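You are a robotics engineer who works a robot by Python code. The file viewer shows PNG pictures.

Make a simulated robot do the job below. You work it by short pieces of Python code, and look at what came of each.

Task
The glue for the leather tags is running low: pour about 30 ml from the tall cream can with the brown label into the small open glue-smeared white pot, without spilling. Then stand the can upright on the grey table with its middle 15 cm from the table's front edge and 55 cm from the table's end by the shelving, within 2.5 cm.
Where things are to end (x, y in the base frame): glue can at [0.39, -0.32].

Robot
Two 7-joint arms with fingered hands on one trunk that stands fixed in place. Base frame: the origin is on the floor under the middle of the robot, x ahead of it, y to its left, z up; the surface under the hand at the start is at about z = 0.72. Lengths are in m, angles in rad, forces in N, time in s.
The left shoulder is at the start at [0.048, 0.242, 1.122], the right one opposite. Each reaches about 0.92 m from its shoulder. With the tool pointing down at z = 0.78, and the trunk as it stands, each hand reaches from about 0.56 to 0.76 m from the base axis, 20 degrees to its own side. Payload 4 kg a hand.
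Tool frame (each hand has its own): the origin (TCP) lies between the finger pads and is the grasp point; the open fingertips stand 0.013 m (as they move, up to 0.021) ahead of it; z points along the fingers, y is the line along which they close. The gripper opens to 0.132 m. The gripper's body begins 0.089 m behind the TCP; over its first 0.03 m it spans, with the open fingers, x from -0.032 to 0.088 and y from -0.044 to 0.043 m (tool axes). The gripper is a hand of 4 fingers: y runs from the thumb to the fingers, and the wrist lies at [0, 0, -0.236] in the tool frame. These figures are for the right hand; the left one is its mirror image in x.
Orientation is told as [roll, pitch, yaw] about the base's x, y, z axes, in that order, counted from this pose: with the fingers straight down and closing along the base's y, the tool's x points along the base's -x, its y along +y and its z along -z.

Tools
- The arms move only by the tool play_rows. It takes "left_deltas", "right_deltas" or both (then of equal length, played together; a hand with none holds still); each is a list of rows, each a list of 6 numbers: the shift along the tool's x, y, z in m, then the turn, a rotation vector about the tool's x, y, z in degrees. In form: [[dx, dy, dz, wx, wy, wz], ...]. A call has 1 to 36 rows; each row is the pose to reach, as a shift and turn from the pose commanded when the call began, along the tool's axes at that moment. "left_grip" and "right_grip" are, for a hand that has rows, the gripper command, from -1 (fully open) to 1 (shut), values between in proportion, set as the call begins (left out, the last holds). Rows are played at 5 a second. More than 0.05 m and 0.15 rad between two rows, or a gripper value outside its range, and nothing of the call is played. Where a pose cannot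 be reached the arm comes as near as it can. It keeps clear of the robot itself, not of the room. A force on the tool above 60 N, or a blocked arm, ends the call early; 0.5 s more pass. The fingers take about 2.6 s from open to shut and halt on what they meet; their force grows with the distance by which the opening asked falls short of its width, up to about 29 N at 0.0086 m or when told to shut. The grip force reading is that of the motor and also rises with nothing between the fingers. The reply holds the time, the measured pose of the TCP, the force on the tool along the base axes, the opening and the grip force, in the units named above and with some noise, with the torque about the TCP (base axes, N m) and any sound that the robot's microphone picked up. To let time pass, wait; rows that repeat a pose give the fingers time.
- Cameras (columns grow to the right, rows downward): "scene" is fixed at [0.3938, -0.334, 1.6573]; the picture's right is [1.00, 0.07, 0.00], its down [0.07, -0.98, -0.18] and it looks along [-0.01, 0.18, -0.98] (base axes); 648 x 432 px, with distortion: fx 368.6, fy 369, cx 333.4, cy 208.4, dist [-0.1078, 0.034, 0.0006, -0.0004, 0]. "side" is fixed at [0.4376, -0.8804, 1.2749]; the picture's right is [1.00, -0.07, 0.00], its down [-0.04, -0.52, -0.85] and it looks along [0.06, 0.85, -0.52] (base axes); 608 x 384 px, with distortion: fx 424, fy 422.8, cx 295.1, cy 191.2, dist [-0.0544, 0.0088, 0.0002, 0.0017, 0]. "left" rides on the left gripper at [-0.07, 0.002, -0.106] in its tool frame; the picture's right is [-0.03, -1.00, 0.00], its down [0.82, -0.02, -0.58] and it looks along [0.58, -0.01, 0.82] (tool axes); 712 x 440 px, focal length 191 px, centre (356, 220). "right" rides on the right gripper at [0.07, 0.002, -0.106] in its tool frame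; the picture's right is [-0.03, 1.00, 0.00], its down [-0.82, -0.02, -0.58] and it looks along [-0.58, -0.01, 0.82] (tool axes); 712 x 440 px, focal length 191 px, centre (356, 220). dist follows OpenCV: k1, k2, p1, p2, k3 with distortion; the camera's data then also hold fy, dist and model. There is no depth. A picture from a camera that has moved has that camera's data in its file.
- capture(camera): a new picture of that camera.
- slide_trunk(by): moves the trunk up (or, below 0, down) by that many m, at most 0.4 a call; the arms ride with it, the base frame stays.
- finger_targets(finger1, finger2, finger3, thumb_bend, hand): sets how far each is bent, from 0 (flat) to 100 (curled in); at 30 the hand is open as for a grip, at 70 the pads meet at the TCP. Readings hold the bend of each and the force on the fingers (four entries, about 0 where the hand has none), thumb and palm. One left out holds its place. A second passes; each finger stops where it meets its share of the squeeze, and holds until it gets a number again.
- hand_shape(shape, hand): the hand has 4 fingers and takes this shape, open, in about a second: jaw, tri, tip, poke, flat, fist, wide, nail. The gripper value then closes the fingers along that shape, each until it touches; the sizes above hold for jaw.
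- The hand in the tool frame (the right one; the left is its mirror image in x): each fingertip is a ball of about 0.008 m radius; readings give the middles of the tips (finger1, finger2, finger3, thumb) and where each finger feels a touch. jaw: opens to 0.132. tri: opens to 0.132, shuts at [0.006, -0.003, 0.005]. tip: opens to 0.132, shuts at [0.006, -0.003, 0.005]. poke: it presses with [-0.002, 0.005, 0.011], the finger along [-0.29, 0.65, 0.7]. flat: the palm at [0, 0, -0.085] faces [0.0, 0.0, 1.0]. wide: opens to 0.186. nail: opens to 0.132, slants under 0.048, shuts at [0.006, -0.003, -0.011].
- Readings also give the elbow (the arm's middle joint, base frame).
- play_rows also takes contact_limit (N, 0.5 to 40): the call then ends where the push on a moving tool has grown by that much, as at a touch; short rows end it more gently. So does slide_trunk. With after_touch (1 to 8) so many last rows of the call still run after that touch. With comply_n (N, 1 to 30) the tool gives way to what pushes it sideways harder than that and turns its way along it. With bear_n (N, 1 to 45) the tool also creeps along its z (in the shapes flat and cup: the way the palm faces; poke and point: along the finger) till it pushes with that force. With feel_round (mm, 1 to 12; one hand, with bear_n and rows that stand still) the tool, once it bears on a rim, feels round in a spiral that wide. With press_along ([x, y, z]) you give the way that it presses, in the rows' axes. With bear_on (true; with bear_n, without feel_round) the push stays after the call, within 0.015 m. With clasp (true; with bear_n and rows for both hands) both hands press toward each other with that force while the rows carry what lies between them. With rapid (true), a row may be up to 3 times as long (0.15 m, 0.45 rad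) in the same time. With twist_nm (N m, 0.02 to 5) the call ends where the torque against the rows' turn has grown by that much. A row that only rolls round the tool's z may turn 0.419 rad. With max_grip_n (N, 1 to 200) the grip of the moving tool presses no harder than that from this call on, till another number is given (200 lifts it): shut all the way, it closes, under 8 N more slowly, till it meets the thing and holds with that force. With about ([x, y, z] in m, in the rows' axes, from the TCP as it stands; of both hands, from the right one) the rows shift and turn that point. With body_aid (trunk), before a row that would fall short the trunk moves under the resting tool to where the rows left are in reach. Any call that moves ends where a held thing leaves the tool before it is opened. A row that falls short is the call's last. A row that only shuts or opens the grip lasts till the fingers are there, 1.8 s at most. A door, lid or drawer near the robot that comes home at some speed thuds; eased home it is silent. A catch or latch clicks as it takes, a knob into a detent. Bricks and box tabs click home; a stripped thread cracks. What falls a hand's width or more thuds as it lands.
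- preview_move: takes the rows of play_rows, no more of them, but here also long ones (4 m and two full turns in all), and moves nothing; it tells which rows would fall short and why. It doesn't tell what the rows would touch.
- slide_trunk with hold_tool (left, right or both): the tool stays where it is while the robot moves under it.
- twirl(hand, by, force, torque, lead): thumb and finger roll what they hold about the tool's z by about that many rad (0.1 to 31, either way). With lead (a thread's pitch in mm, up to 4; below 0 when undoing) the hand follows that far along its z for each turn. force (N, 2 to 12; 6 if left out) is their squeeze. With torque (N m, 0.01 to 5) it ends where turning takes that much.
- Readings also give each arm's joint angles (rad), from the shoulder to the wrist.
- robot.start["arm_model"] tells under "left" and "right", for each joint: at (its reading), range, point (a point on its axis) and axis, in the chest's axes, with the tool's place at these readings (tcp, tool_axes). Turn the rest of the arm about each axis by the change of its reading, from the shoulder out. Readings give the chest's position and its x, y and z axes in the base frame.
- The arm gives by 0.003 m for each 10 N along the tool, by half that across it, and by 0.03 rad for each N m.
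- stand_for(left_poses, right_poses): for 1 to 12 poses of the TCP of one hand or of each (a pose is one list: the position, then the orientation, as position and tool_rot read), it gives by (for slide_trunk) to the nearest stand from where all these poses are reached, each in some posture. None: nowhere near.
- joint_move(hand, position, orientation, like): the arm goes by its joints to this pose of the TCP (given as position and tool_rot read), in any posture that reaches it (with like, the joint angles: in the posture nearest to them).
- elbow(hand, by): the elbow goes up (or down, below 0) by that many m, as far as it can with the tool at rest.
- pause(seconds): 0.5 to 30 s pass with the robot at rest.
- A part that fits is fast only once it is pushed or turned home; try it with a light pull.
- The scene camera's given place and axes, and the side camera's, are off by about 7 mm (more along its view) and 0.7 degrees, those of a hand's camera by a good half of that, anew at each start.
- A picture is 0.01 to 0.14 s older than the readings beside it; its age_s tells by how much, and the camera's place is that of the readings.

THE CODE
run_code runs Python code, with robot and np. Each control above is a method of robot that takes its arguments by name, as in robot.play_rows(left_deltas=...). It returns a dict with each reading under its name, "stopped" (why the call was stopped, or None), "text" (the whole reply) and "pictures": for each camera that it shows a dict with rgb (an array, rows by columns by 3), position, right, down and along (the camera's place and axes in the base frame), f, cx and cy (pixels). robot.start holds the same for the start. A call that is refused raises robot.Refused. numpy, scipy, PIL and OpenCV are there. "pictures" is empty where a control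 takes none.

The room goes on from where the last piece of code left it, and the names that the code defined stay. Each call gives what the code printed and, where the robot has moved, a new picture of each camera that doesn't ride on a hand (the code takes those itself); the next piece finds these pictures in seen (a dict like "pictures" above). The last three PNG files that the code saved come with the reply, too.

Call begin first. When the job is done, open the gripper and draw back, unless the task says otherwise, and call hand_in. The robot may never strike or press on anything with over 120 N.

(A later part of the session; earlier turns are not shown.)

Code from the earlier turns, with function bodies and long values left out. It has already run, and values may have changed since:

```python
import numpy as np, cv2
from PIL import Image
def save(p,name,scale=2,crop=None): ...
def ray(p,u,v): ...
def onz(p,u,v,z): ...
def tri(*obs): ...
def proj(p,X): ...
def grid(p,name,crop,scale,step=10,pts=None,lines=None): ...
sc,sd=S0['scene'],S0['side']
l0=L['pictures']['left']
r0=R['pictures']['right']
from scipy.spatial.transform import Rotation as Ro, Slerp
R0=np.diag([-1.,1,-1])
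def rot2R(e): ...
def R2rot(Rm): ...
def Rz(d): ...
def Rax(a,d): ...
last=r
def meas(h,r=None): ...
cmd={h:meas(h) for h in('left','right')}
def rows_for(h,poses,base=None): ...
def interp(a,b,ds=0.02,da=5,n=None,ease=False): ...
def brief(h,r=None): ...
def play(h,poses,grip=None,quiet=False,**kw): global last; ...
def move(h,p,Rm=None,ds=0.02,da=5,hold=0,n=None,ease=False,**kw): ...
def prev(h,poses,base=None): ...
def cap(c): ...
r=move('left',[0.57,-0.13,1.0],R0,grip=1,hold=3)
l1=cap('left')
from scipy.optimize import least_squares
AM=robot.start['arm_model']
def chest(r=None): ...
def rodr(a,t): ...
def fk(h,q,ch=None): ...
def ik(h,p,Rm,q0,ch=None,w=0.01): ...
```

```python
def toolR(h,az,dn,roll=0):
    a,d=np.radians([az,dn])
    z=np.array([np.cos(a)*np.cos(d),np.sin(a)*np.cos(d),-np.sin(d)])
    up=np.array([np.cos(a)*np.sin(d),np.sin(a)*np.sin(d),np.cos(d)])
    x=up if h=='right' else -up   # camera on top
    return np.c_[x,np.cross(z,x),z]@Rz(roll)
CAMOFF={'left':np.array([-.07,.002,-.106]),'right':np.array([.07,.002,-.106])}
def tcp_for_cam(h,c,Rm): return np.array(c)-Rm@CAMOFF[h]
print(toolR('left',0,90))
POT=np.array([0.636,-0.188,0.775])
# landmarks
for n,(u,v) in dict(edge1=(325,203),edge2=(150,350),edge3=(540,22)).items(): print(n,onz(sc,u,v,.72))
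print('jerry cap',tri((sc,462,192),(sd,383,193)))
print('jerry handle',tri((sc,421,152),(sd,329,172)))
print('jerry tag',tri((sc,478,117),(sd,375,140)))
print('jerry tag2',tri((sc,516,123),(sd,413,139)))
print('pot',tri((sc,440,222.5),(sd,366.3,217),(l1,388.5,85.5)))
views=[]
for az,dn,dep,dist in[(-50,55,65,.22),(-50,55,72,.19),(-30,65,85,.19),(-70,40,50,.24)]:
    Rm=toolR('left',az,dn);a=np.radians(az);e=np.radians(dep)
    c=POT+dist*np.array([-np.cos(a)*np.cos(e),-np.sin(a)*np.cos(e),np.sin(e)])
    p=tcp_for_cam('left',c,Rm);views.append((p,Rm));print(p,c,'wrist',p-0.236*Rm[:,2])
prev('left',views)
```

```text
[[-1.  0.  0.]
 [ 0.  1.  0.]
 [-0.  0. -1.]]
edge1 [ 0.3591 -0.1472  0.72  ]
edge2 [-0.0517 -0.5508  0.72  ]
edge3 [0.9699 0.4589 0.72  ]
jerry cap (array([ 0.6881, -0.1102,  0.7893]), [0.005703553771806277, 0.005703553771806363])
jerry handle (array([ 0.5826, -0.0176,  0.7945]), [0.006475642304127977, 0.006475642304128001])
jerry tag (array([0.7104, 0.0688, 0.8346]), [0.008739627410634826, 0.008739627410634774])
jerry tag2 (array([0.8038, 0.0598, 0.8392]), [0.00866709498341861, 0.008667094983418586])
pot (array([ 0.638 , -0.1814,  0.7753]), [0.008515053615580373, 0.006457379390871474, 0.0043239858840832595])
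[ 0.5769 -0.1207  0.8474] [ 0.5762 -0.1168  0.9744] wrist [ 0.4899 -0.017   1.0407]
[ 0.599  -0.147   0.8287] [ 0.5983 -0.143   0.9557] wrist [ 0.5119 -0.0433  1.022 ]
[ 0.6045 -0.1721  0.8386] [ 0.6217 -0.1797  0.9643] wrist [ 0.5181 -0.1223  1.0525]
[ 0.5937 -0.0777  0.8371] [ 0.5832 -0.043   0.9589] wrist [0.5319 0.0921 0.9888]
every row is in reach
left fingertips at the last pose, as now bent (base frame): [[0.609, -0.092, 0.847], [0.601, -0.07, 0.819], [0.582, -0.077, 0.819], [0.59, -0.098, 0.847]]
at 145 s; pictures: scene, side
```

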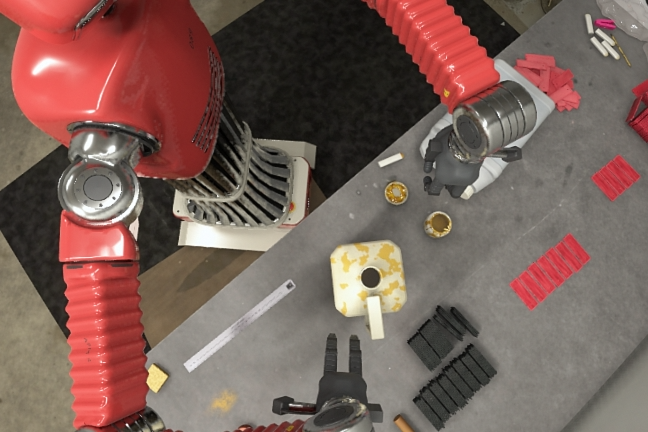

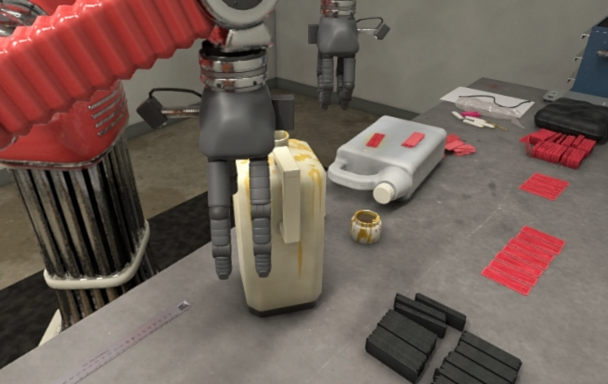

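```python
PV=[]
move('left',views[0][0]+[0,0.02,0.08],views[0][1],hold=1)
for i in range(3):
    move('left',*views[i],ds=0.012,da=4,hold=4)
    PV.append(cap('left'))
save(PV[0],'l.png')
for i,nm in((1,'a.png'),(2,'b.png')):
    u,v=proj(PV[i],POT)[0].astype(int)
    grid(PV[i],nm,(u-55,max(0,v-55),u+55,v+55),9,10)
```

```text
left t 147.9 p [ 0.5766 -0.1028  0.9276] err [-0.0003 -0.0021  0.0002] aerr [-0.06 -0.11  0.01] F [-0.2, 0.6, -0.5] None T [0.03, 0.02, 0.0] gap 0.0 stop None
   q [1.881, 0.248, -1.822, 1.656, -1.768, 0.845, -0.902] elbow [0.3938, 0.2987, 1.18]
left t 150.2 p [ 0.5778 -0.1237  0.8465] err [ 0.0009 -0.003  -0.0009] aerr [ 0.05 -0.08  0.16] F [-0.1, -0.8, -0.9] [-0.03, -0.07, -0.33] T [0.04, 0.01, 0.0] gap 0.0 stop None
   q [1.744, 0.173, -1.883, 1.58, -1.932, 0.775, -0.826] elbow [0.4004, 0.2732, 1.1342]
left t 151.9 p [ 0.5996 -0.1499  0.8291] err [ 0.0006 -0.0029  0.0004] aerr [ 0.05 -0.08  0.16] F [0.3, -0.1, 0.1] [0.22, 0.12, -0.15] T [-0.02, -0.03, 0.03] gap 0.0 stop None
   q [1.693, 0.079, -1.881, 1.407, -1.887, 0.747, -0.915] elbow [0.4034, 0.2386, 1.115]
left t 154.0 p [ 0.6049 -0.1742  0.838 ] err [ 0.0004 -0.0021 -0.0006] aerr [ 0.13  0.01 -0.15] F [0.8, 0.3, -0.1] [-0.06, -0.26, -0.05] T [-0.03, -0.05, 0.03] gap 0.0 stop None
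   q [1.717, -0.147, -1.852, 1.145, -1.763, 1.03, -0.696] elbow [0.3938, 0.1602, 1.1247]
at 154 s; pictures: scene, side, l.png, a.png, b.png
```

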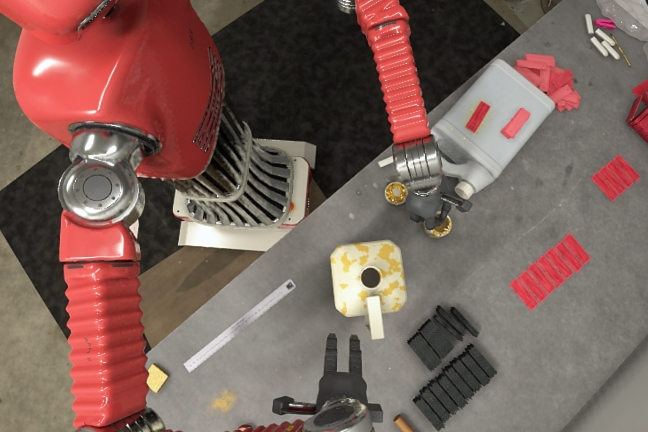

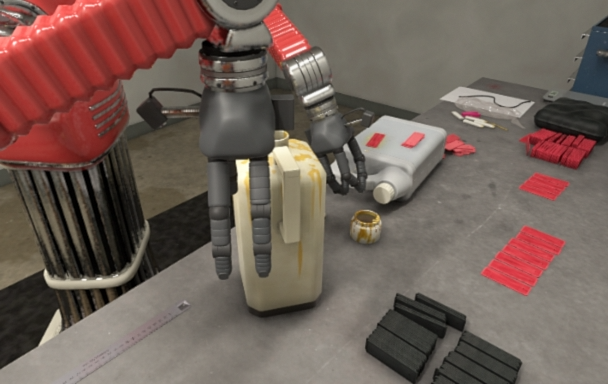

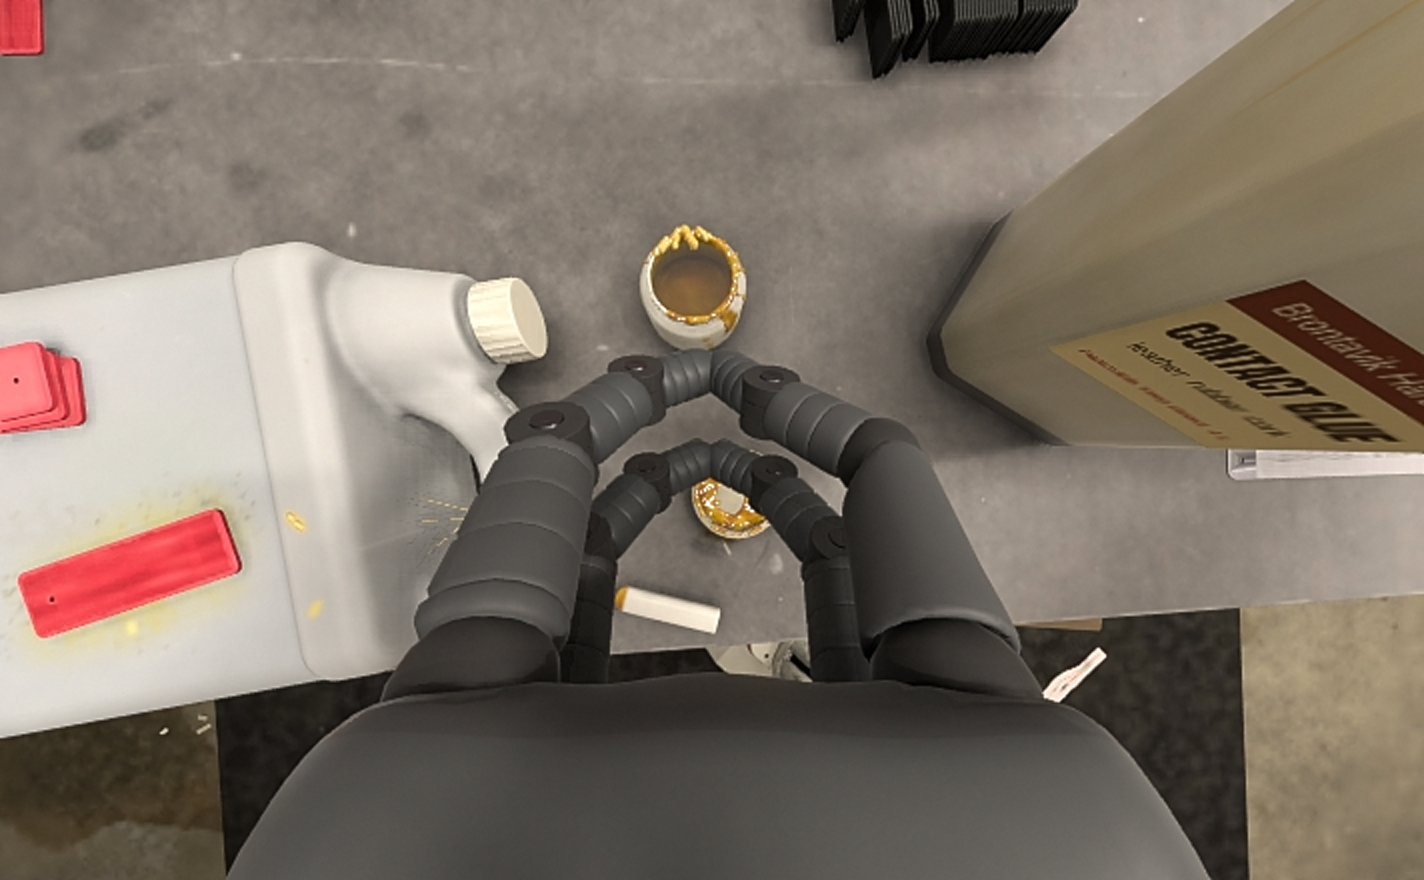

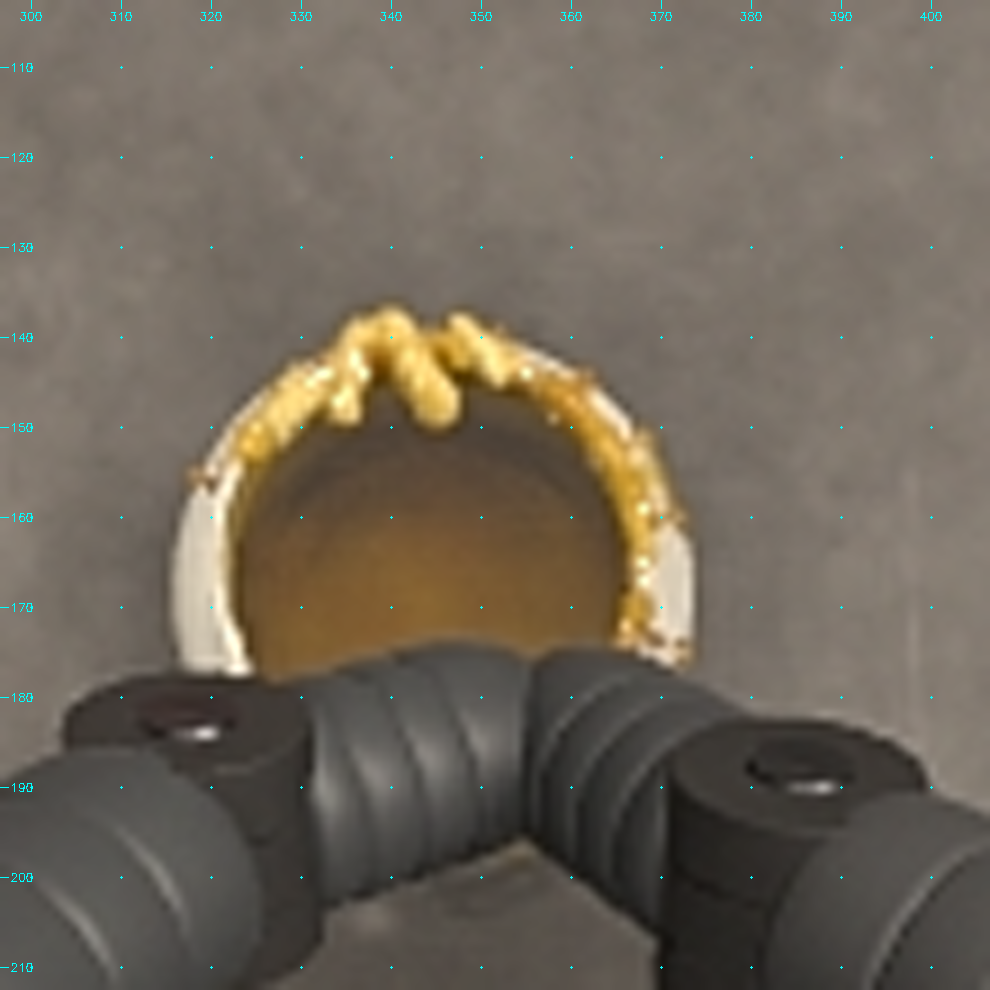

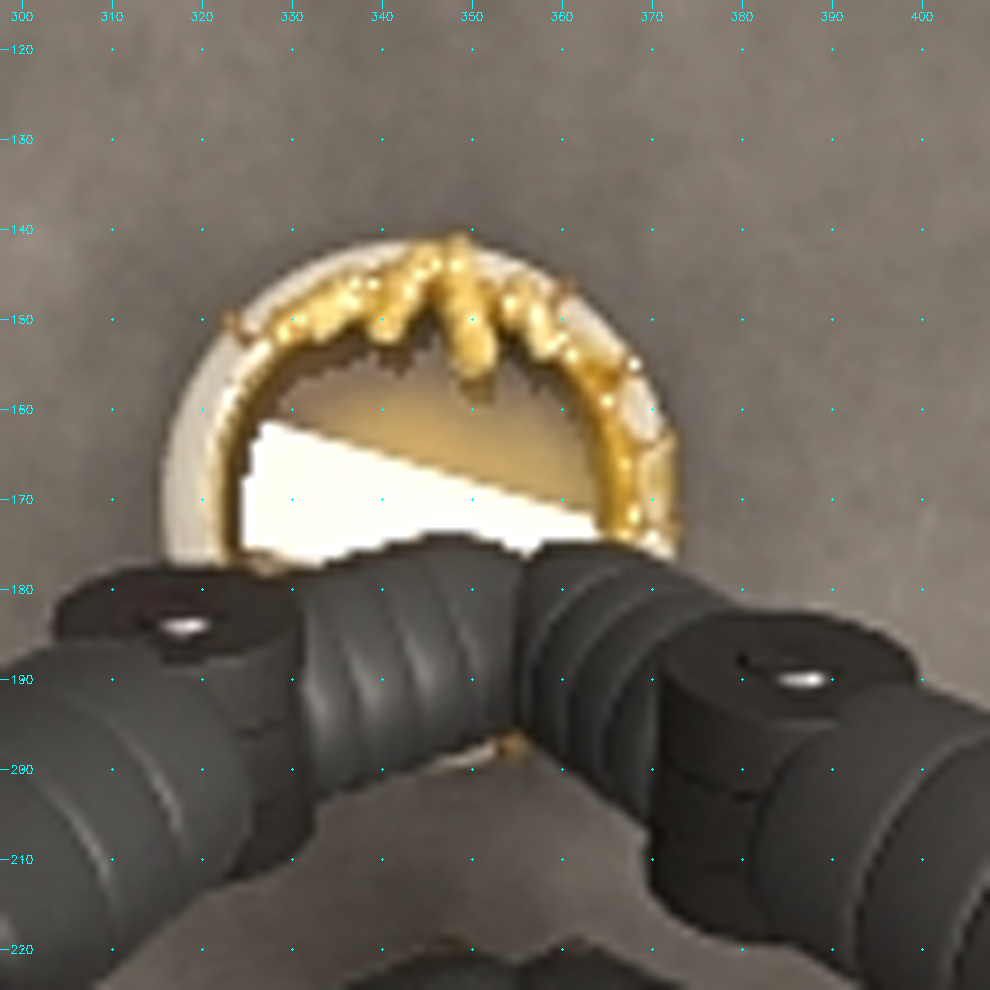

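```python
def capavg(c,n=6):
    ps=[cap(c) for _ in range(n)]
    p=dict(ps[-1]);p['rgb']=np.clip(np.mean([q['rgb'].astype(float) for q in ps],0)+.5,0,255).astype(np.uint8)
    for k in('position','right','down','along'): p[k]=np.mean([q[k] for q in ps],0)
    return p
def viewpose(az,dn,dep,dist,tgt=None,h='left',caz=None):
    tgt=POT if tgt is None else tgt
    Rm=toolR(h,az,dn);a=np.radians(az if caz is None else caz);e=np.radians(dep)
    c=tgt+dist*np.array([-np.cos(a)*np.cos(e),-np.sin(a)*np.cos(e),np.sin(e)])
    return tcp_for_cam(h,c,Rm),Rm
vs=[viewpose(-30,65,72,.18),viewpose(-30,55,58,.18),viewpose(-30,45,45,.21),viewpose(-60,35,40,.30),(np.array([0.46,-0.02,0.98]),toolR('left',-80,20))]
for v in vs: print(v[0],v[0]-0.236*v[1][:,2])
prev('left',vs)
for v in vs:
    move('left',*v,ds=0.012,da=4,hold=4); PV.append(capavg('left',4))
save(PV[-1],'l.png')
ims=[]
for i in (3,4,5,6):
    u,v=proj(PV[i],POT)[0].astype(int)
    grid(PV[i],'t.png',(u-50,v-40,u+40,v+50),7,10); ims.append(np.array(Image.open('t.png')))
Image.fromarray(np.vstack([np.hstack(ims[:2]),np.hstack(ims[2:])])).save('a.png')
import os; os.remove('t.png')
```

```text
[ 0.5707 -0.1526  0.8205] [ 0.4843 -0.1027  1.0344]
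[ 0.5554 -0.1438  0.8007] [ 0.4382 -0.0761  0.994 ]
[ 0.5284 -0.1282  0.799 ] [ 0.3839 -0.0448  0.9659]
[ 0.5427 -0.0304  0.8497] [0.446  0.137  0.9851]
[ 0.46 -0.02  0.98] [0.4215 0.1984 1.0607]
every row is in reach
left fingertips at the last pose, as now bent (base frame): [[0.467, -0.032, 0.995], [0.465, -0.02, 0.961], [0.456, -0.022, 0.961], [0.458, -0.033, 0.995]]
left t 155.7 p [ 0.5703 -0.1557  0.8198] err [-0.0004 -0.0031 -0.0007] aerr [ 0.13  0.01 -0.15] F [0.4, -0.4, -0.3] [-0.23, 0.06, -0.03] T [-0.03, 0.0, 0.02] gap 0.0 stop None
   q [1.728, -0.072, -1.904, 1.351, -1.841, 1.007, -0.532] elbow [0.4002, 0.186, 1.1312]
left t 157.2 p [ 0.557  -0.1465  0.8015] err [ 0.0016 -0.0027  0.0008] aerr [ 0.01  0.12 -0.11] F [0.8, 0.2, 0.2] [-0.09, 0.1, 0.05] T [-0.01, 0.0, -0.01] gap 0.0 stop None
   q [1.714, -0.005, -1.991, 1.564, -2.19, 0.927, -0.199] elbow [0.4043, 0.214, 1.1221]
left t 158.9 p [ 0.5291 -0.1328  0.7988] err [ 0.0007 -0.0046 -0.0002] aerr [0.14 0.08 0.06] F [-0.2, 1.0, 0.4] [0.07, 0.26, 0.24] T [0.0, 0.02, 0.0] gap 0.0 stop None
   q [1.662, 0.073, -2.018, 1.782, -2.573, 1.028, 0.075] elbow [0.4027, 0.2404, 1.1043]
left t 161.9 p [ 0.5427 -0.0336  0.8499] err [-0.     -0.0032  0.0002] aerr [-0.05 -0.14  0.15] F [0.5, 0.3, -0.5] [0.26, -0.01, 0.29] T [0.01, 0.02, -0.01] gap 0.0 stop None
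   q [1.738, 0.569, -2.059, 1.941, -2.663, 0.346, -0.435] elbow [0.3592, 0.4107, 1.1278]
left t 165.3 p [ 0.4594 -0.0221  0.9795] err [-0.0006 -0.0021 -0.0005] aerr [-0.03  0.09 -0.08] F [-0.3, 0.0, 0.2] [0.01, 0.06, 0.41] T [0.02, 0.0, 0.02] gap 0.0 stop None
   q [2.018, 0.761, -2.161, 2.142, -2.475, -0.11, -0.682] elbow [0.3125, 0.4695, 1.1969]
at 165 s; pictures: scene, side, l.png, a.png
```

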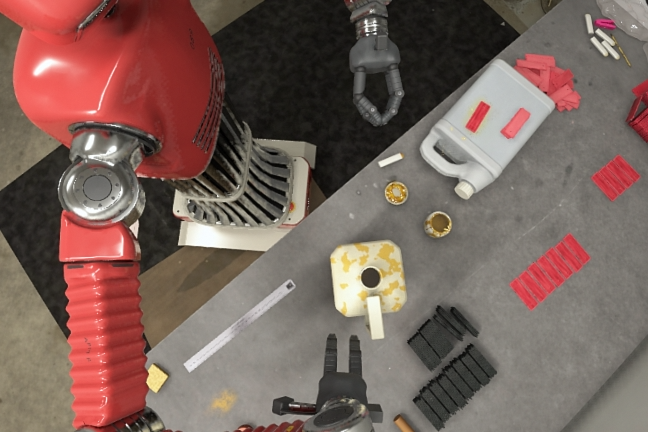

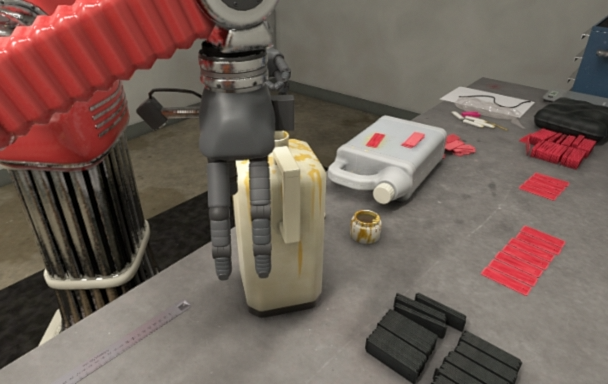

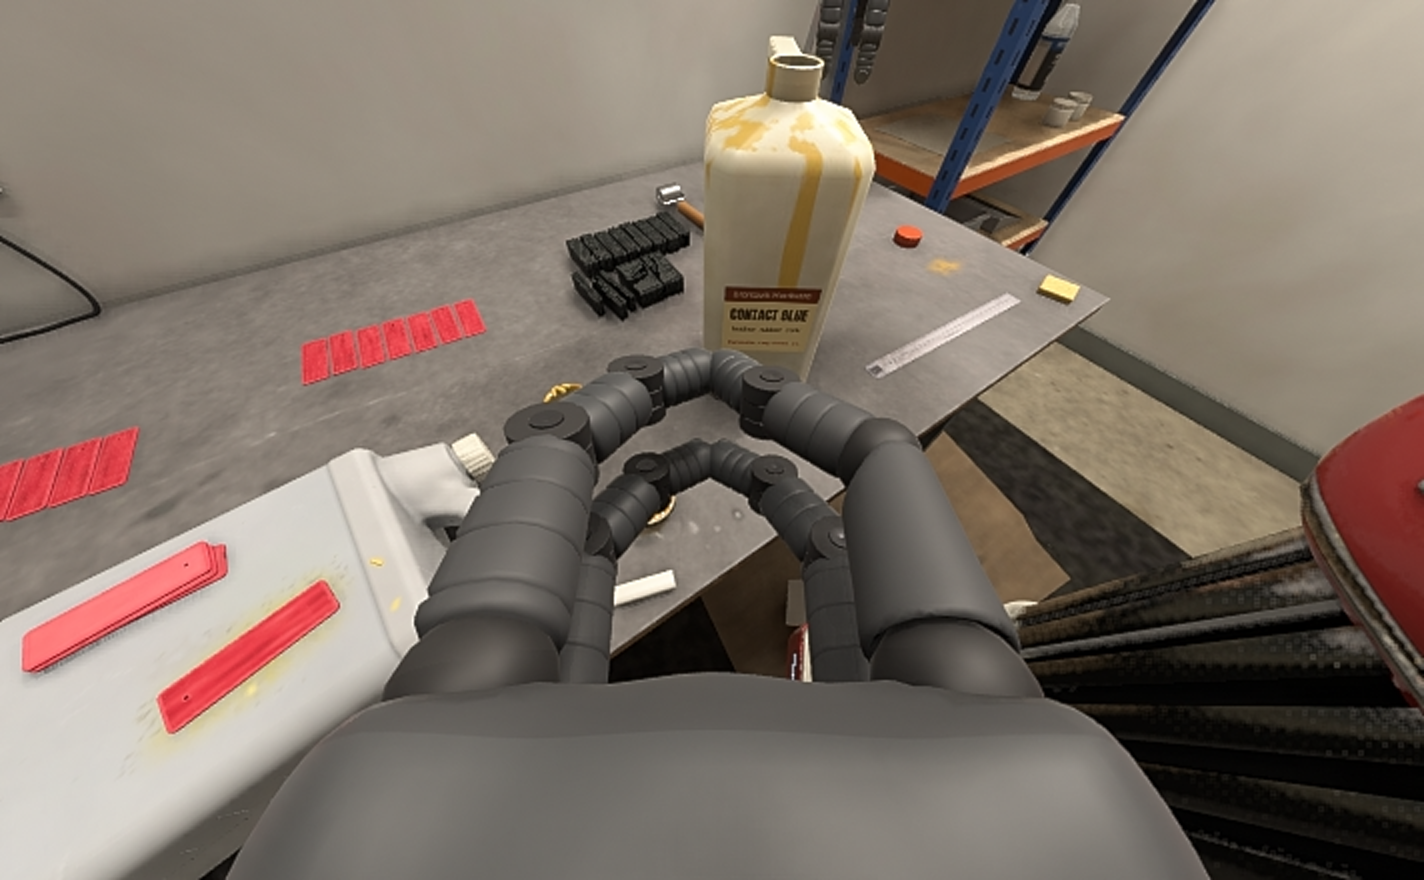

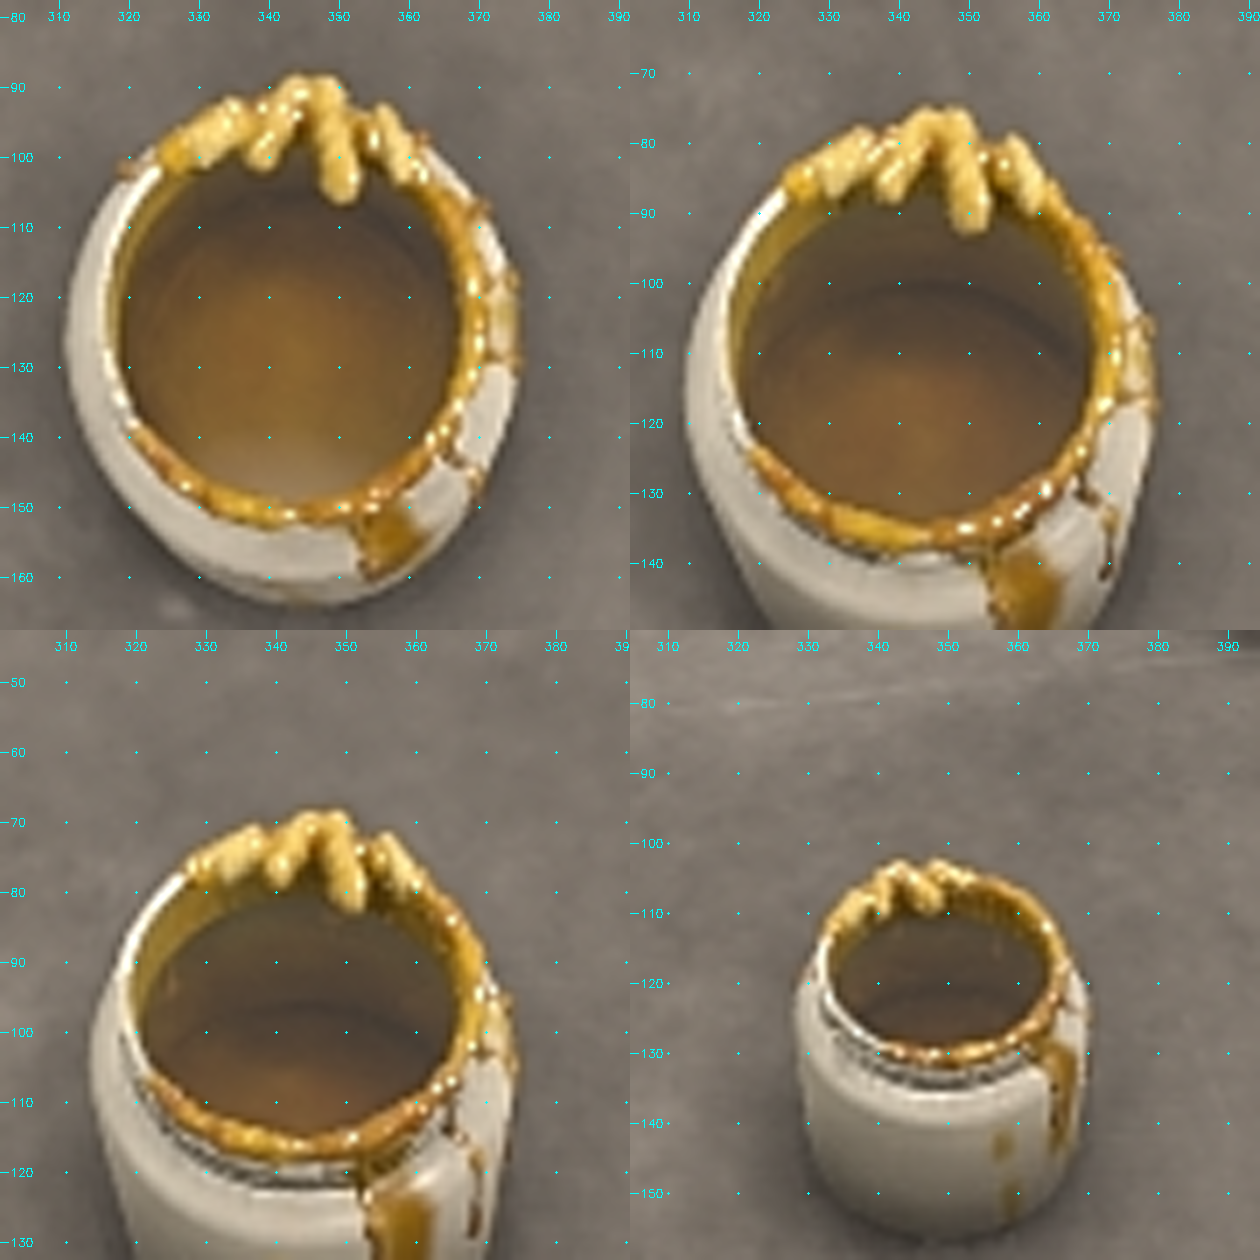

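```python
X0,Y1,RES=0.2,0.15,0.001
gx,gy=np.meshgrid(X0+np.arange(800)*RES,Y1-np.arange(800)*RES)
def topview(p,z=0.72):
    P=np.stack([gx.ravel(),gy.ravel(),np.full(gx.size,z)],1)
    q=proj(p,P);ok=((P-p['position'])@p['along'])>0.02
    q[~ok]=-10
    q=q.reshape(800,800,2).astype(np.float32)
    return cv2.remap(p['rgb'],q[...,0],q[...,1],cv2.INTER_CUBIC)
tv=[topview(p) for p in (sc,sd,l1,PV[0],PV[4],PV[6])]
Image.fromarray(cv2.resize(np.vstack([np.hstack(tv[:3]),np.hstack(tv[3:])]),None,fx=.7,fy=.7)).save('a.png')
```

```text
at 165 s; pictures: a.png
```

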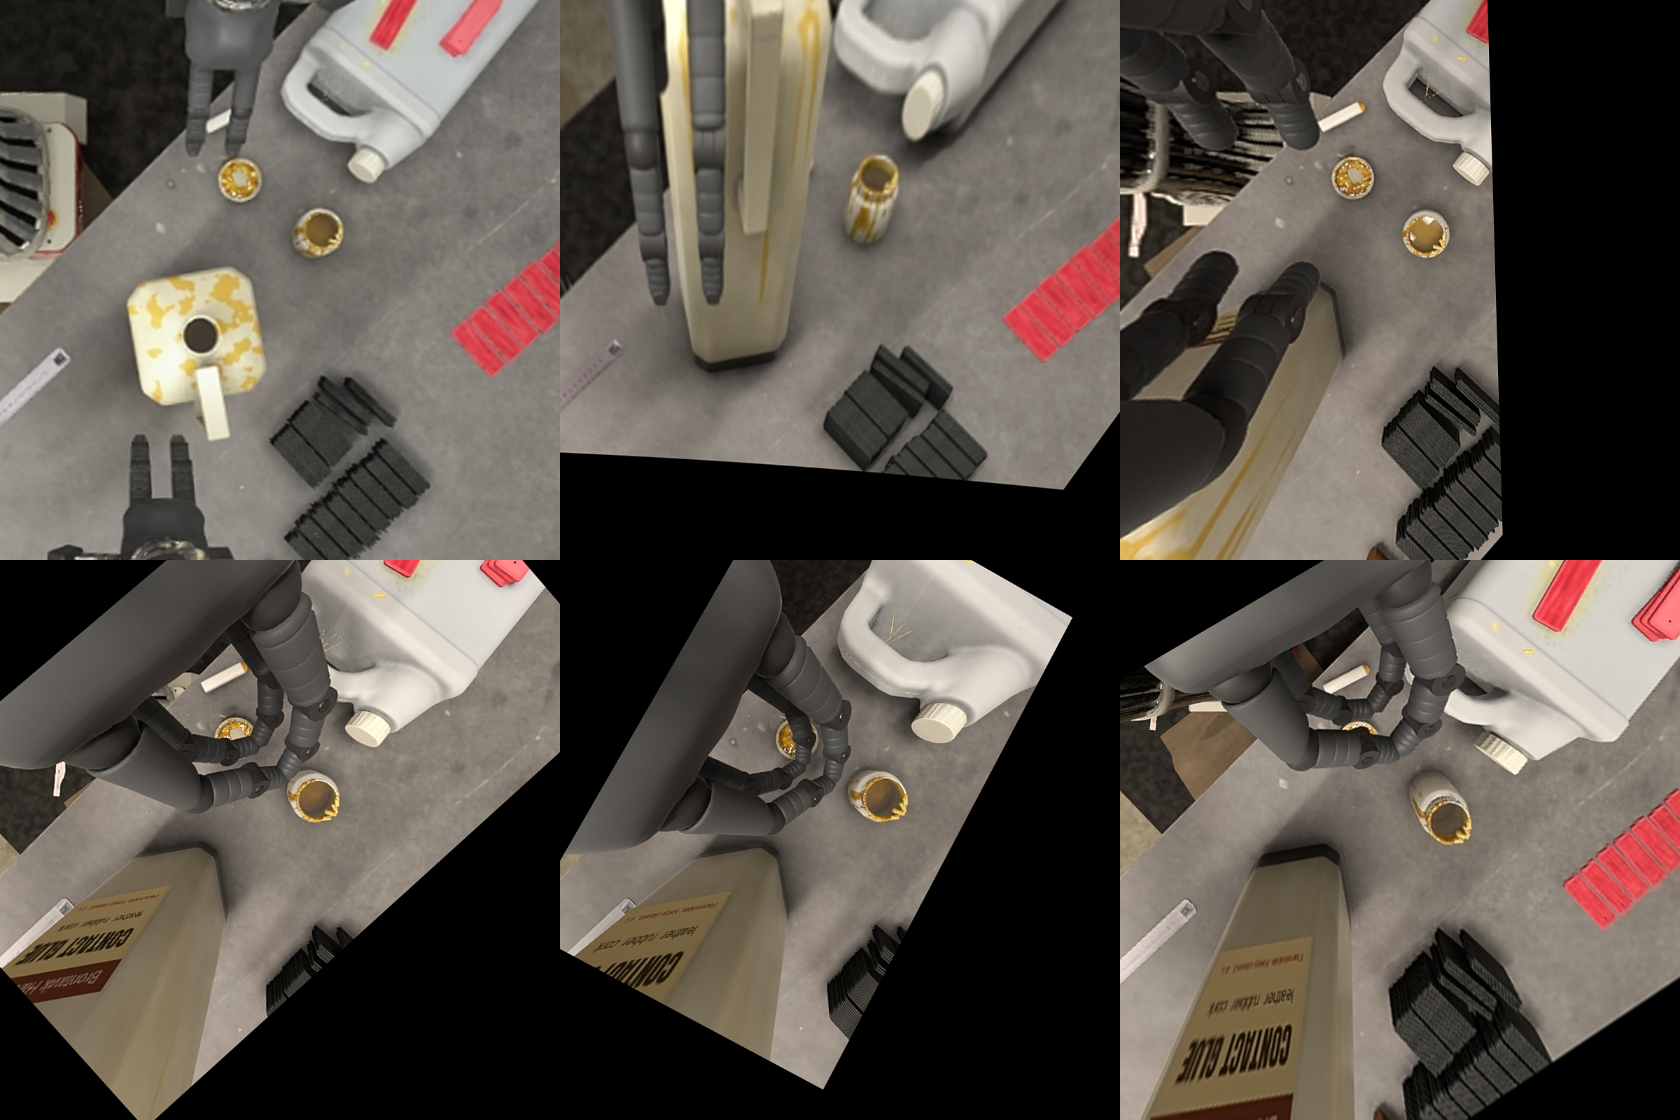

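```python
CAN=np.array([0.456,-0.325]); YAW=10.
rg=np.array(AM['right']['range'])
def seqA(az0,side,dn,psi,camup=True,zg=0.85):
    # side=+1: pour to the left of tool z
    Rg=toolR('right',az0,dn,0 if camup else 180)
    out=[(np.r_[CAN,zg]-0.10*np.array([np.cos(np.radians(az0)),np.sin(np.radians(az0)),0]),Rg),(np.r_[CAN,zg],Rg)]
    az=psi-90*side;d=np.array([np.cos(np.radians(psi)),np.sin(np.radians(psi)),0]);ax=np.cross([0,0,1],d)
    Ru=Rz(az-az0)@Rg
    for th in (0,30,60,80,95,110):
        Rt=Rax(ax,th);up=Rt@[0,0,1];fw=Rt@d
        lip=np.r_[POT[:2],max(0.80,0.735+0.30*np.cos(np.radians(th))+0.045*np.sin(np.radians(th)))]
        out.append((lip-up*(1.02-zg)-fw*0.018,Rt@Ru))
    out.append((np.array([0.39,-0.32,zg]),Rg))
    return out
def test(seq,q0,dz=0):
    cp,cR=chest();ch=(cp+[0,0,dz],cR);q=np.array(q0)
    for p,Rm in seq:
        q,e=ik('right',p,Rm,q,ch);pts=fk('right',q,ch)[2]
        print('  ',np.round(p,3),np.round(q,2),'e %.3f'%e,'elb',np.round(pts[3],2),'wr',np.round(pts[5],2))
rng=np.random.default_rng(0)
def sols(p,Rm,dz=0,n=25):
    cp,cR=chest();ch=(cp+[0,0,dz],cR);out=[]
    for i in range(n):
        q,e=ik('right',p,Rm,rng.uniform(rg[:,0],rg[:,1])*0.7,ch,w=0.002)
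        if e<0.01: out.append(np.r_[q,fk('right',q,ch)[2][3]])
    return np.array(sorted(out,key=lambda a:a[-1]))
sA=seqA(10,1,0,65)
print(np.round(sols(*sA[1]),2))
sB=seqA(100,-1,0,-10)
print(np.round(sols(*sB[1]),2))
```

```text
[[-0.27 -0.14  0.52  2.27 -1.85  0.74 -2.69 -0.06 -0.21  0.78]
 [-0.09 -0.38  0.73  2.27 -1.89  1.04 -2.8   0.   -0.13  0.79]
 [-0.09 -0.38  0.73  2.27  1.25 -1.04  0.34  0.   -0.13  0.79]
 [-0.09 -0.38  0.73  2.27  1.25 -1.04  0.34  0.   -0.13  0.79]
 [-0.09 -0.38  0.73  2.27  1.25 -1.04  0.34  0.   -0.13  0.79]
 [-0.09 -0.38  0.73  2.27  1.25 -1.04  0.34  0.   -0.13  0.79]
 [-0.33 -0.01  0.43  2.27  1.3  -0.59  0.53 -0.08 -0.25  0.79]
 [-0.47  0.37  0.23  2.27 -2.1   0.18 -2.17 -0.1  -0.38  0.83]
 [-0.49  0.49  0.17  2.27 -2.84  0.09 -1.37 -0.1  -0.41  0.85]
 [-0.5   0.52  0.15  2.27 -0.06 -0.09  2.15 -0.1  -0.42  0.85]
 [-0.5   0.53  0.15  2.27 -0.12 -0.09  2.21 -0.1  -0.42  0.85]
 [-0.5   0.53  0.15  2.27 -0.2  -0.09  2.29 -0.1  -0.43  0.86]
 [-0.51  0.57  0.13  2.27 -0.58 -0.1   2.69 -0.1  -0.44  0.86]
 [-0.51  0.63  0.1   2.27  2.24  0.14 -0.1  -0.09 -0.45  0.87]
 [-0.03  1.38 -0.8   2.27  1.87  0.94  0.65  0.06 -0.59  1.03]
 [-0.02  1.38 -0.81  2.27  1.87  0.94  0.65  0.06 -0.59  1.03]
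 [ 0.    1.39 -0.83  2.27 -1.27 -0.95 -2.49  0.06 -0.59  1.03]
 [ 0.31  1.42 -1.17  2.27 -1.26 -1.01 -2.47  0.08 -0.59  1.04]
 [ 0.54  1.43 -1.42  2.27  1.89  1.04  0.69  0.09 -0.59  1.05]
 [ 0.77  1.43 -1.66  2.27 -1.24 -1.08 -2.44  0.1  -0.59  1.05]
 [ 0.89  1.43 -1.79  2.27  1.9   1.09  0.71  0.1  -0.59  1.06]
 [ 1.02  1.42 -1.93  2.27  1.91  1.11  0.72  0.11 -0.59  1.06]]
[[ 0.51  0.67 -0.05  1.11  2.21 -1.99 -0.    0.18 -0.46  0.88]
 [ 0.51  0.67 -0.05  1.11  2.21 -1.99 -0.    0.18 -0.46  0.88]
 [ 0.51  0.67 -0.05  1.11  2.21 -1.99 -0.    0.18 -0.46  0.88]
 [ 0.51  0.67 -0.05  1.11  2.21 -1.99 -0.    0.18 -0.46  0.88]
 [ 0.51  0.67 -0.05  1.11  2.21 -1.99 -0.    0.18 -0.46  0.88]
 [ 0.57  0.86 -0.44  1.11 -0.66  1.83  2.98  0.18 -0.5   0.92]
 [ 0.57  0.87 -0.44  1.11  2.48 -1.83 -0.16  0.18 -0.5   0.92]
 [ 0.72  0.99 -0.82  1.11  2.7  -1.75 -0.3   0.19 -0.53  0.96]
 [ 0.79  1.02 -0.95  1.11 -0.37  1.73  2.79  0.19 -0.53  0.97]
 [ 1.08  1.07 -1.47  1.11 -0.14  1.69  2.63  0.21 -0.54  1.01]
 [ 1.15  1.08 -1.58  1.11 -0.09  1.68  2.59  0.22 -0.54  1.02]
 [ 1.21  1.07 -1.69  1.11 -0.04  1.68  2.56  0.22 -0.54  1.03]
 [ 1.23  1.07 -1.73  1.11 -0.02  1.68  2.55  0.22 -0.54  1.03]
 [ 1.59  0.97 -2.39  1.11 -2.84 -1.71 -0.82  0.26 -0.52  1.08]
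 [ 1.59  0.97 -2.39  1.11 -2.84 -1.71 -0.82  0.26 -0.52  1.08]
 [ 1.59  0.97 -2.39  1.11 -2.84 -1.71 -0.82  0.26 -0.52  1.08]
 [ 1.59  0.97 -2.39  1.11 -2.84 -1.71 -0.82  0.26 -0.52  1.08]
 [ 1.59  0.97 -2.39  1.11 -2.84 -1.71 -0.82  0.26 -0.52  1.08]
 [ 1.59  0.97 -2.39  1.11 -2.84 -1.71 -0.82  0.26 -0.52  1.08]
 [ 1.59  0.97 -2.39  1.11 -2.84 -1.71 -0.82  0.26 -0.52  1.08]]
at 165 s; pictures: none, as the robot has not moved
```

```python
rv=[(np.array([0.36,-0.57,1.0]),R0),(np.array([0.31,-0.55,0.97]),toolR('right',35,55,180)),(np.array([0.27,-0.47,0.93]),toolR('right',25,35,180))]
print(toolR('right',0,90,180))
q=np.array(last['right_joint angles'])
test(rv+[(np.array([0.30,-0.36,0.87]),toolR('right',10,10,180))],q)
prev('right',rv)
```

```text
[[-1. -0.  0.]
 [-0.  1.  0.]
 [-0. -0. -1.]]
   [ 0.36 -0.57  1.  ] [ 1.29  1.67 -0.88  1.82 -1.46  1.85  1.75] e 0.000 elb [ 0.05 -0.6   1.14] wr [ 0.36 -0.57  1.24]
   [ 0.31 -0.55  0.97] [ 1.75  2.15 -1.47  2.02 -1.12  1.27  0.8 ] e 0.000 elb [-0.12 -0.56  1.11] wr [ 0.2  -0.63  1.16]
   [ 0.27 -0.47  0.93] [ 1.83  2.55 -1.79  2.36 -1.06  0.83  0.69] e 0.000 elb [-0.22 -0.47  1.07] wr [ 0.09 -0.55  1.07]
   [ 0.3  -0.36  0.87] [ 1.86  2.55 -2.55  2.49  0.45  0.18 -1.28] e 0.074 elb [-0.22 -0.46  1.05] wr [ 0.07 -0.42  0.91]
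every row is in reach
right fingertips at the last pose, as now bent (base frame): [[0.232, -0.407, 0.91], [0.251, -0.398, 0.939], [0.313, -0.532, 0.939], [0.295, -0.541, 0.91]]
at 165 s; pictures: scene, side
```

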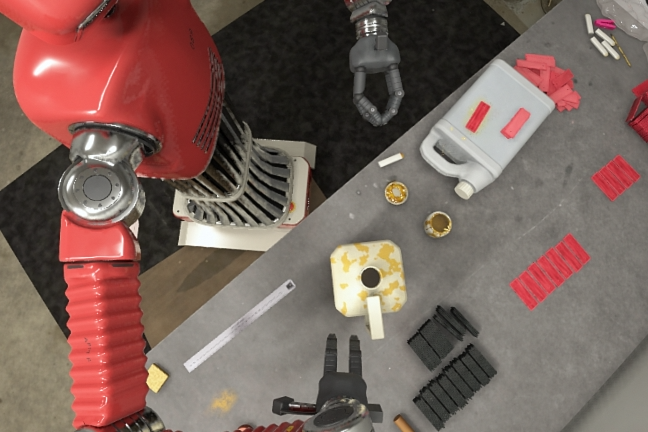

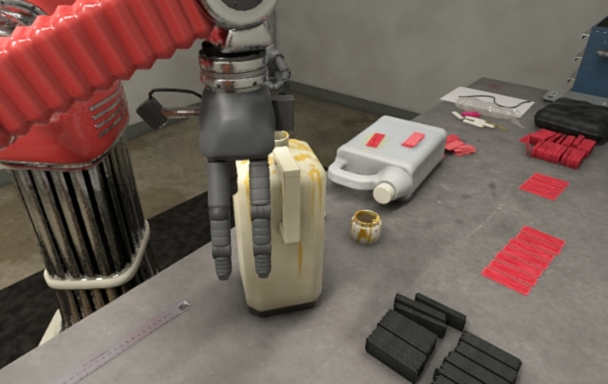

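```python
p7=PV[7]
print('corner',onz(p7,1110/2,298/2,.72),'end',onz(p7,880/2,178/2,.72),'cap',onz(p7,908/2,238/2,.73))
print('r0 end',onz(r0,57/2,20/2,.72),onz(r0,63/2,300/2,.72))
for nm,p,u,v in[('p7 post1',p7,1122,118),('p7 post2',p7,955,180),('p7 post3',p7,845,60),('p7 cup',p7,1062,112),('l0 corner',l0,1297,697),('l0 post',l0,1400,590),('l0 cup',l0,1360,660),('l1 post',l1,1330,680),('r0 post',r0,30,210)]:
    o,d=ray(p,u/2,v/2);print(nm,o,d,[np.round(o+d*t,2) for t in (0.8,1.0,1.2,1.4)])
print(tri((p7,1122/2,120/2),(l0,1297/2,697/2)))
print(tri((p7,1062/2,112/2),(l0,1360/2,660/2)))
```

```text
corner [-0.0978 -0.5988  0.72  ] end [ 0.2437 -0.9775  0.72  ] cap [ 0.2158 -0.697   0.73  ]
r0 end [ 0.2483 -0.9556  0.72  ] [ 0.4337 -1.1431  0.72  ]
p7 post1 [0.4476 0.0546 1.0816] [-0.4925 -0.8503 -0.1854] [array([ 0.05, -0.63,  0.93]), array([-0.04, -0.8 ,  0.9 ]), array([-0.14, -0.97,  0.86]), array([-0.24, -1.14,  0.82])]
p7 post2 [0.4476 0.0546 1.0816] [-0.3148 -0.8987 -0.3053] [array([ 0.2 , -0.66,  0.84]), array([ 0.13, -0.84,  0.78]), array([ 0.07, -1.02,  0.72]), array([ 0.01, -1.2 ,  0.65])]
p7 post3 [0.4476 0.0546 1.0816] [-0.066  -0.9834 -0.169 ] [array([ 0.39, -0.73,  0.95]), array([ 0.38, -0.93,  0.91]), array([ 0.37, -1.13,  0.88]), array([ 0.36, -1.32,  0.84])]
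p7 cup [0.4476 0.0546 1.0816] [-0.4213 -0.8863 -0.1924] [array([ 0.11, -0.65,  0.93]), array([ 0.03, -0.83,  0.89]), array([-0.06, -1.01,  0.85]), array([-0.14, -1.19,  0.81])]
l0 corner [ 0.5355 -0.068   1.1313] [-0.5569 -0.8015 -0.2179] [array([ 0.09, -0.71,  0.96]), array([-0.02, -0.87,  0.91]), array([-0.13, -1.03,  0.87]), array([-0.24, -1.19,  0.83])]
l0 post [ 0.5355 -0.068   1.1313] [-0.405  -0.8706 -0.2792] [array([ 0.21, -0.76,  0.91]), array([ 0.13, -0.94,  0.85]), array([ 0.05, -1.11,  0.8 ]), array([-0.03, -1.29,  0.74])]
l0 cup [ 0.5355 -0.068   1.1313] [-0.4883 -0.8407 -0.234 ] [array([ 0.14, -0.74,  0.94]), array([ 0.05, -0.91,  0.9 ]), array([-0.05, -1.08,  0.85]), array([-0.15, -1.25,  0.8 ])]
l1 post [ 0.6383 -0.1303  1.106 ] [-0.5221 -0.8228 -0.2243] [array([ 0.22, -0.79,  0.93]), array([ 0.12, -0.95,  0.88]), array([ 0.01, -1.12,  0.84]), array([-0.09, -1.28,  0.79])]
r0 post [ 0.3452 -0.5005  1.1078] [ 0.019  -0.8374 -0.5462] [array([ 0.36, -1.17,  0.67]), array([ 0.36, -1.34,  0.56]), array([ 0.37, -1.51,  0.45]), array([ 0.37, -1.67,  0.34])]
(array([-0.4525, -1.4916,  0.7423]), [0.002311501193937773, 0.0023115011939375293])
(array([-0.2506, -1.4181,  0.7588]), [0.0037383674750823873, 0.003738367475082537])
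at 165 s; pictures: none, as the robot has not moved
```

```python
RV=[]
for v in rv[:2]:
    move('right',*v,ds=0.015,da=4,hold=4); RV.append(capavg('right',3))
save(RV[-1],'r.png')
sA=seqA(10,1,0,65,camup=False)
for dz in (0.1,0.2):
    print(dz); test(sA,[0.3,1.2,-1.0,2.2,-1.2,-1.0,0.67],dz)
```

```text
right t 168.2 p [ 0.3586 -0.5714  0.9977] err [-0.0014 -0.0014 -0.0023] aerr [-0.17  0.11 -0.06] F [0.5, 0.0, 0.0] [-0.14, -0.11, 0.05] T [-0.02, 0.05, 0.03] gap 0.132 stop None
   q [1.236, 1.689, -0.866, 1.808, -1.452, 1.812, 1.723] elbow [0.0431, -0.595, 1.145]
right t 171.7 p [ 0.31   -0.5507  0.9669] err [ 0.     -0.0007 -0.0031] aerr [ 0.02 -0.27  0.14] F [-0.2, 0.3, -0.5] [0.24, 0.23, -0.18] T [0.03, 0.0, 0.02] gap 0.132 stop None
   q [1.527, 2.161, -1.422, 1.991, -1.016, 1.131, 0.688] elbow [-0.1214, -0.5537, 1.1571]
0.1
   [ 0.358 -0.342  0.85 ] [ 0.02  1.31 -1.24  2.05 -1.61 -1.22  0.86] e 0.000 elb [ 0.05 -0.58  1.1 ] wr [ 0.12 -0.38  0.85]
   [ 0.456 -0.325  0.85 ] [ 0.2   1.19 -1.16  1.96 -1.47 -1.    0.81] e 0.000 elb [ 0.08 -0.56  1.07] wr [ 0.22 -0.37  0.85]
   [ 0.628 -0.204  0.865] [ 0.53  0.38 -1.02  1.54 -1.04 -1.34  0.1 ] e 0.000 elb [ 0.2  -0.35  0.92] wr [ 0.41 -0.1   0.86]
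   [ 0.593 -0.279  0.879] [ 0.51  0.63 -1.08  1.76 -0.94 -1.4  -0.37] e 0.000 elb [ 0.18 -0.43  0.95] wr [ 0.38 -0.18  0.88]
   [ 0.57  -0.33   0.855] [ 0.51  0.77 -1.18  1.76 -0.93 -1.41 -0.73] e 0.000 elb [ 0.17 -0.47  0.98] wr [ 0.36 -0.23  0.85]
   [ 0.564 -0.343  0.82 ] [ 0.52  0.77 -1.25  1.66 -0.95 -1.41 -0.96] e 0.000 elb [ 0.17 -0.47  0.98] wr [ 0.35 -0.24  0.82]
   [ 0.565 -0.34   0.833] [ 0.56  0.79 -1.29  1.7  -0.92 -1.44 -1.24] e 0.000 elb [ 0.18 -0.47  0.98] wr [ 0.35 -0.24  0.83]
   [ 0.571 -0.327  0.875] [ 0.64  0.81 -1.32  1.82 -0.84 -1.49 -1.6 ] e 0.000 elb [ 0.19 -0.48  1.  ] wr [ 0.36 -0.23  0.88]
   [ 0.39 -0.32  0.85] [ 0.42  1.26 -1.61  2.05 -1.49 -1.26  0.8 ] e 0.000 elb [ 0.09 -0.57  1.09] wr [ 0.16 -0.36  0.85]
0.2
   [ 0.358 -0.342  0.85 ] [ 0.06  1.07 -1.29  1.68 -1.72 -1.24  1.01] e 0.000 elb [ 0.05 -0.54  1.13] wr [ 0.12 -0.38  0.85]
   [ 0.456 -0.325  0.85 ] [ 0.23  0.98 -1.24  1.59 -1.65 -1.04  1.  ] e 0.000 elb [ 0.09 -0.52  1.1 ] wr [ 0.22 -0.37  0.85]
   [ 0.628 -0.204  0.865] [ 0.49  0.24 -1.02  1.16 -1.22 -1.24  0.38] e 0.000 elb [ 0.19 -0.3   1.01] wr [ 0.41 -0.1   0.86]
   [ 0.593 -0.279  0.879] [ 0.43  0.49 -1.05  1.41 -1.13 -1.28 -0.14] e 0.000 elb [ 0.17 -0.38  1.02] wr [ 0.38 -0.18  0.88]
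   [ 0.57  -0.33   0.855] [ 0.42  0.59 -1.12  1.39 -1.12 -1.29 -0.52] e 0.000 elb [ 0.15 -0.42  1.03] wr [ 0.36 -0.23  0.85]
   [ 0.564 -0.343  0.82 ] [ 0.43  0.56 -1.19  1.25 -1.14 -1.29 -0.75] e 0.000 elb [ 0.16 -0.41  1.03] wr [ 0.35 -0.24  0.82]
   [ 0.565 -0.34   0.833] [ 0.45  0.59 -1.21  1.31 -1.1  -1.32 -1.04] e 0.000 elb [ 0.16 -0.42  1.04] wr [ 0.35 -0.24  0.83]
   [ 0.571 -0.327  0.875] [ 0.49  0.65 -1.23  1.48 -1.03 -1.36 -1.42] e 0.000 elb [ 0.17 -0.43  1.05] wr [ 0.36 -0.23  0.88]
   [ 0.39 -0.32  0.85] [ 0.33  1.04 -1.57  1.68 -1.58 -1.29  0.95] e 0.000 elb [ 0.09 -0.53  1.12] wr [ 0.16 -0.36  0.85]
at 172 s; pictures: scene, side, r.png
```

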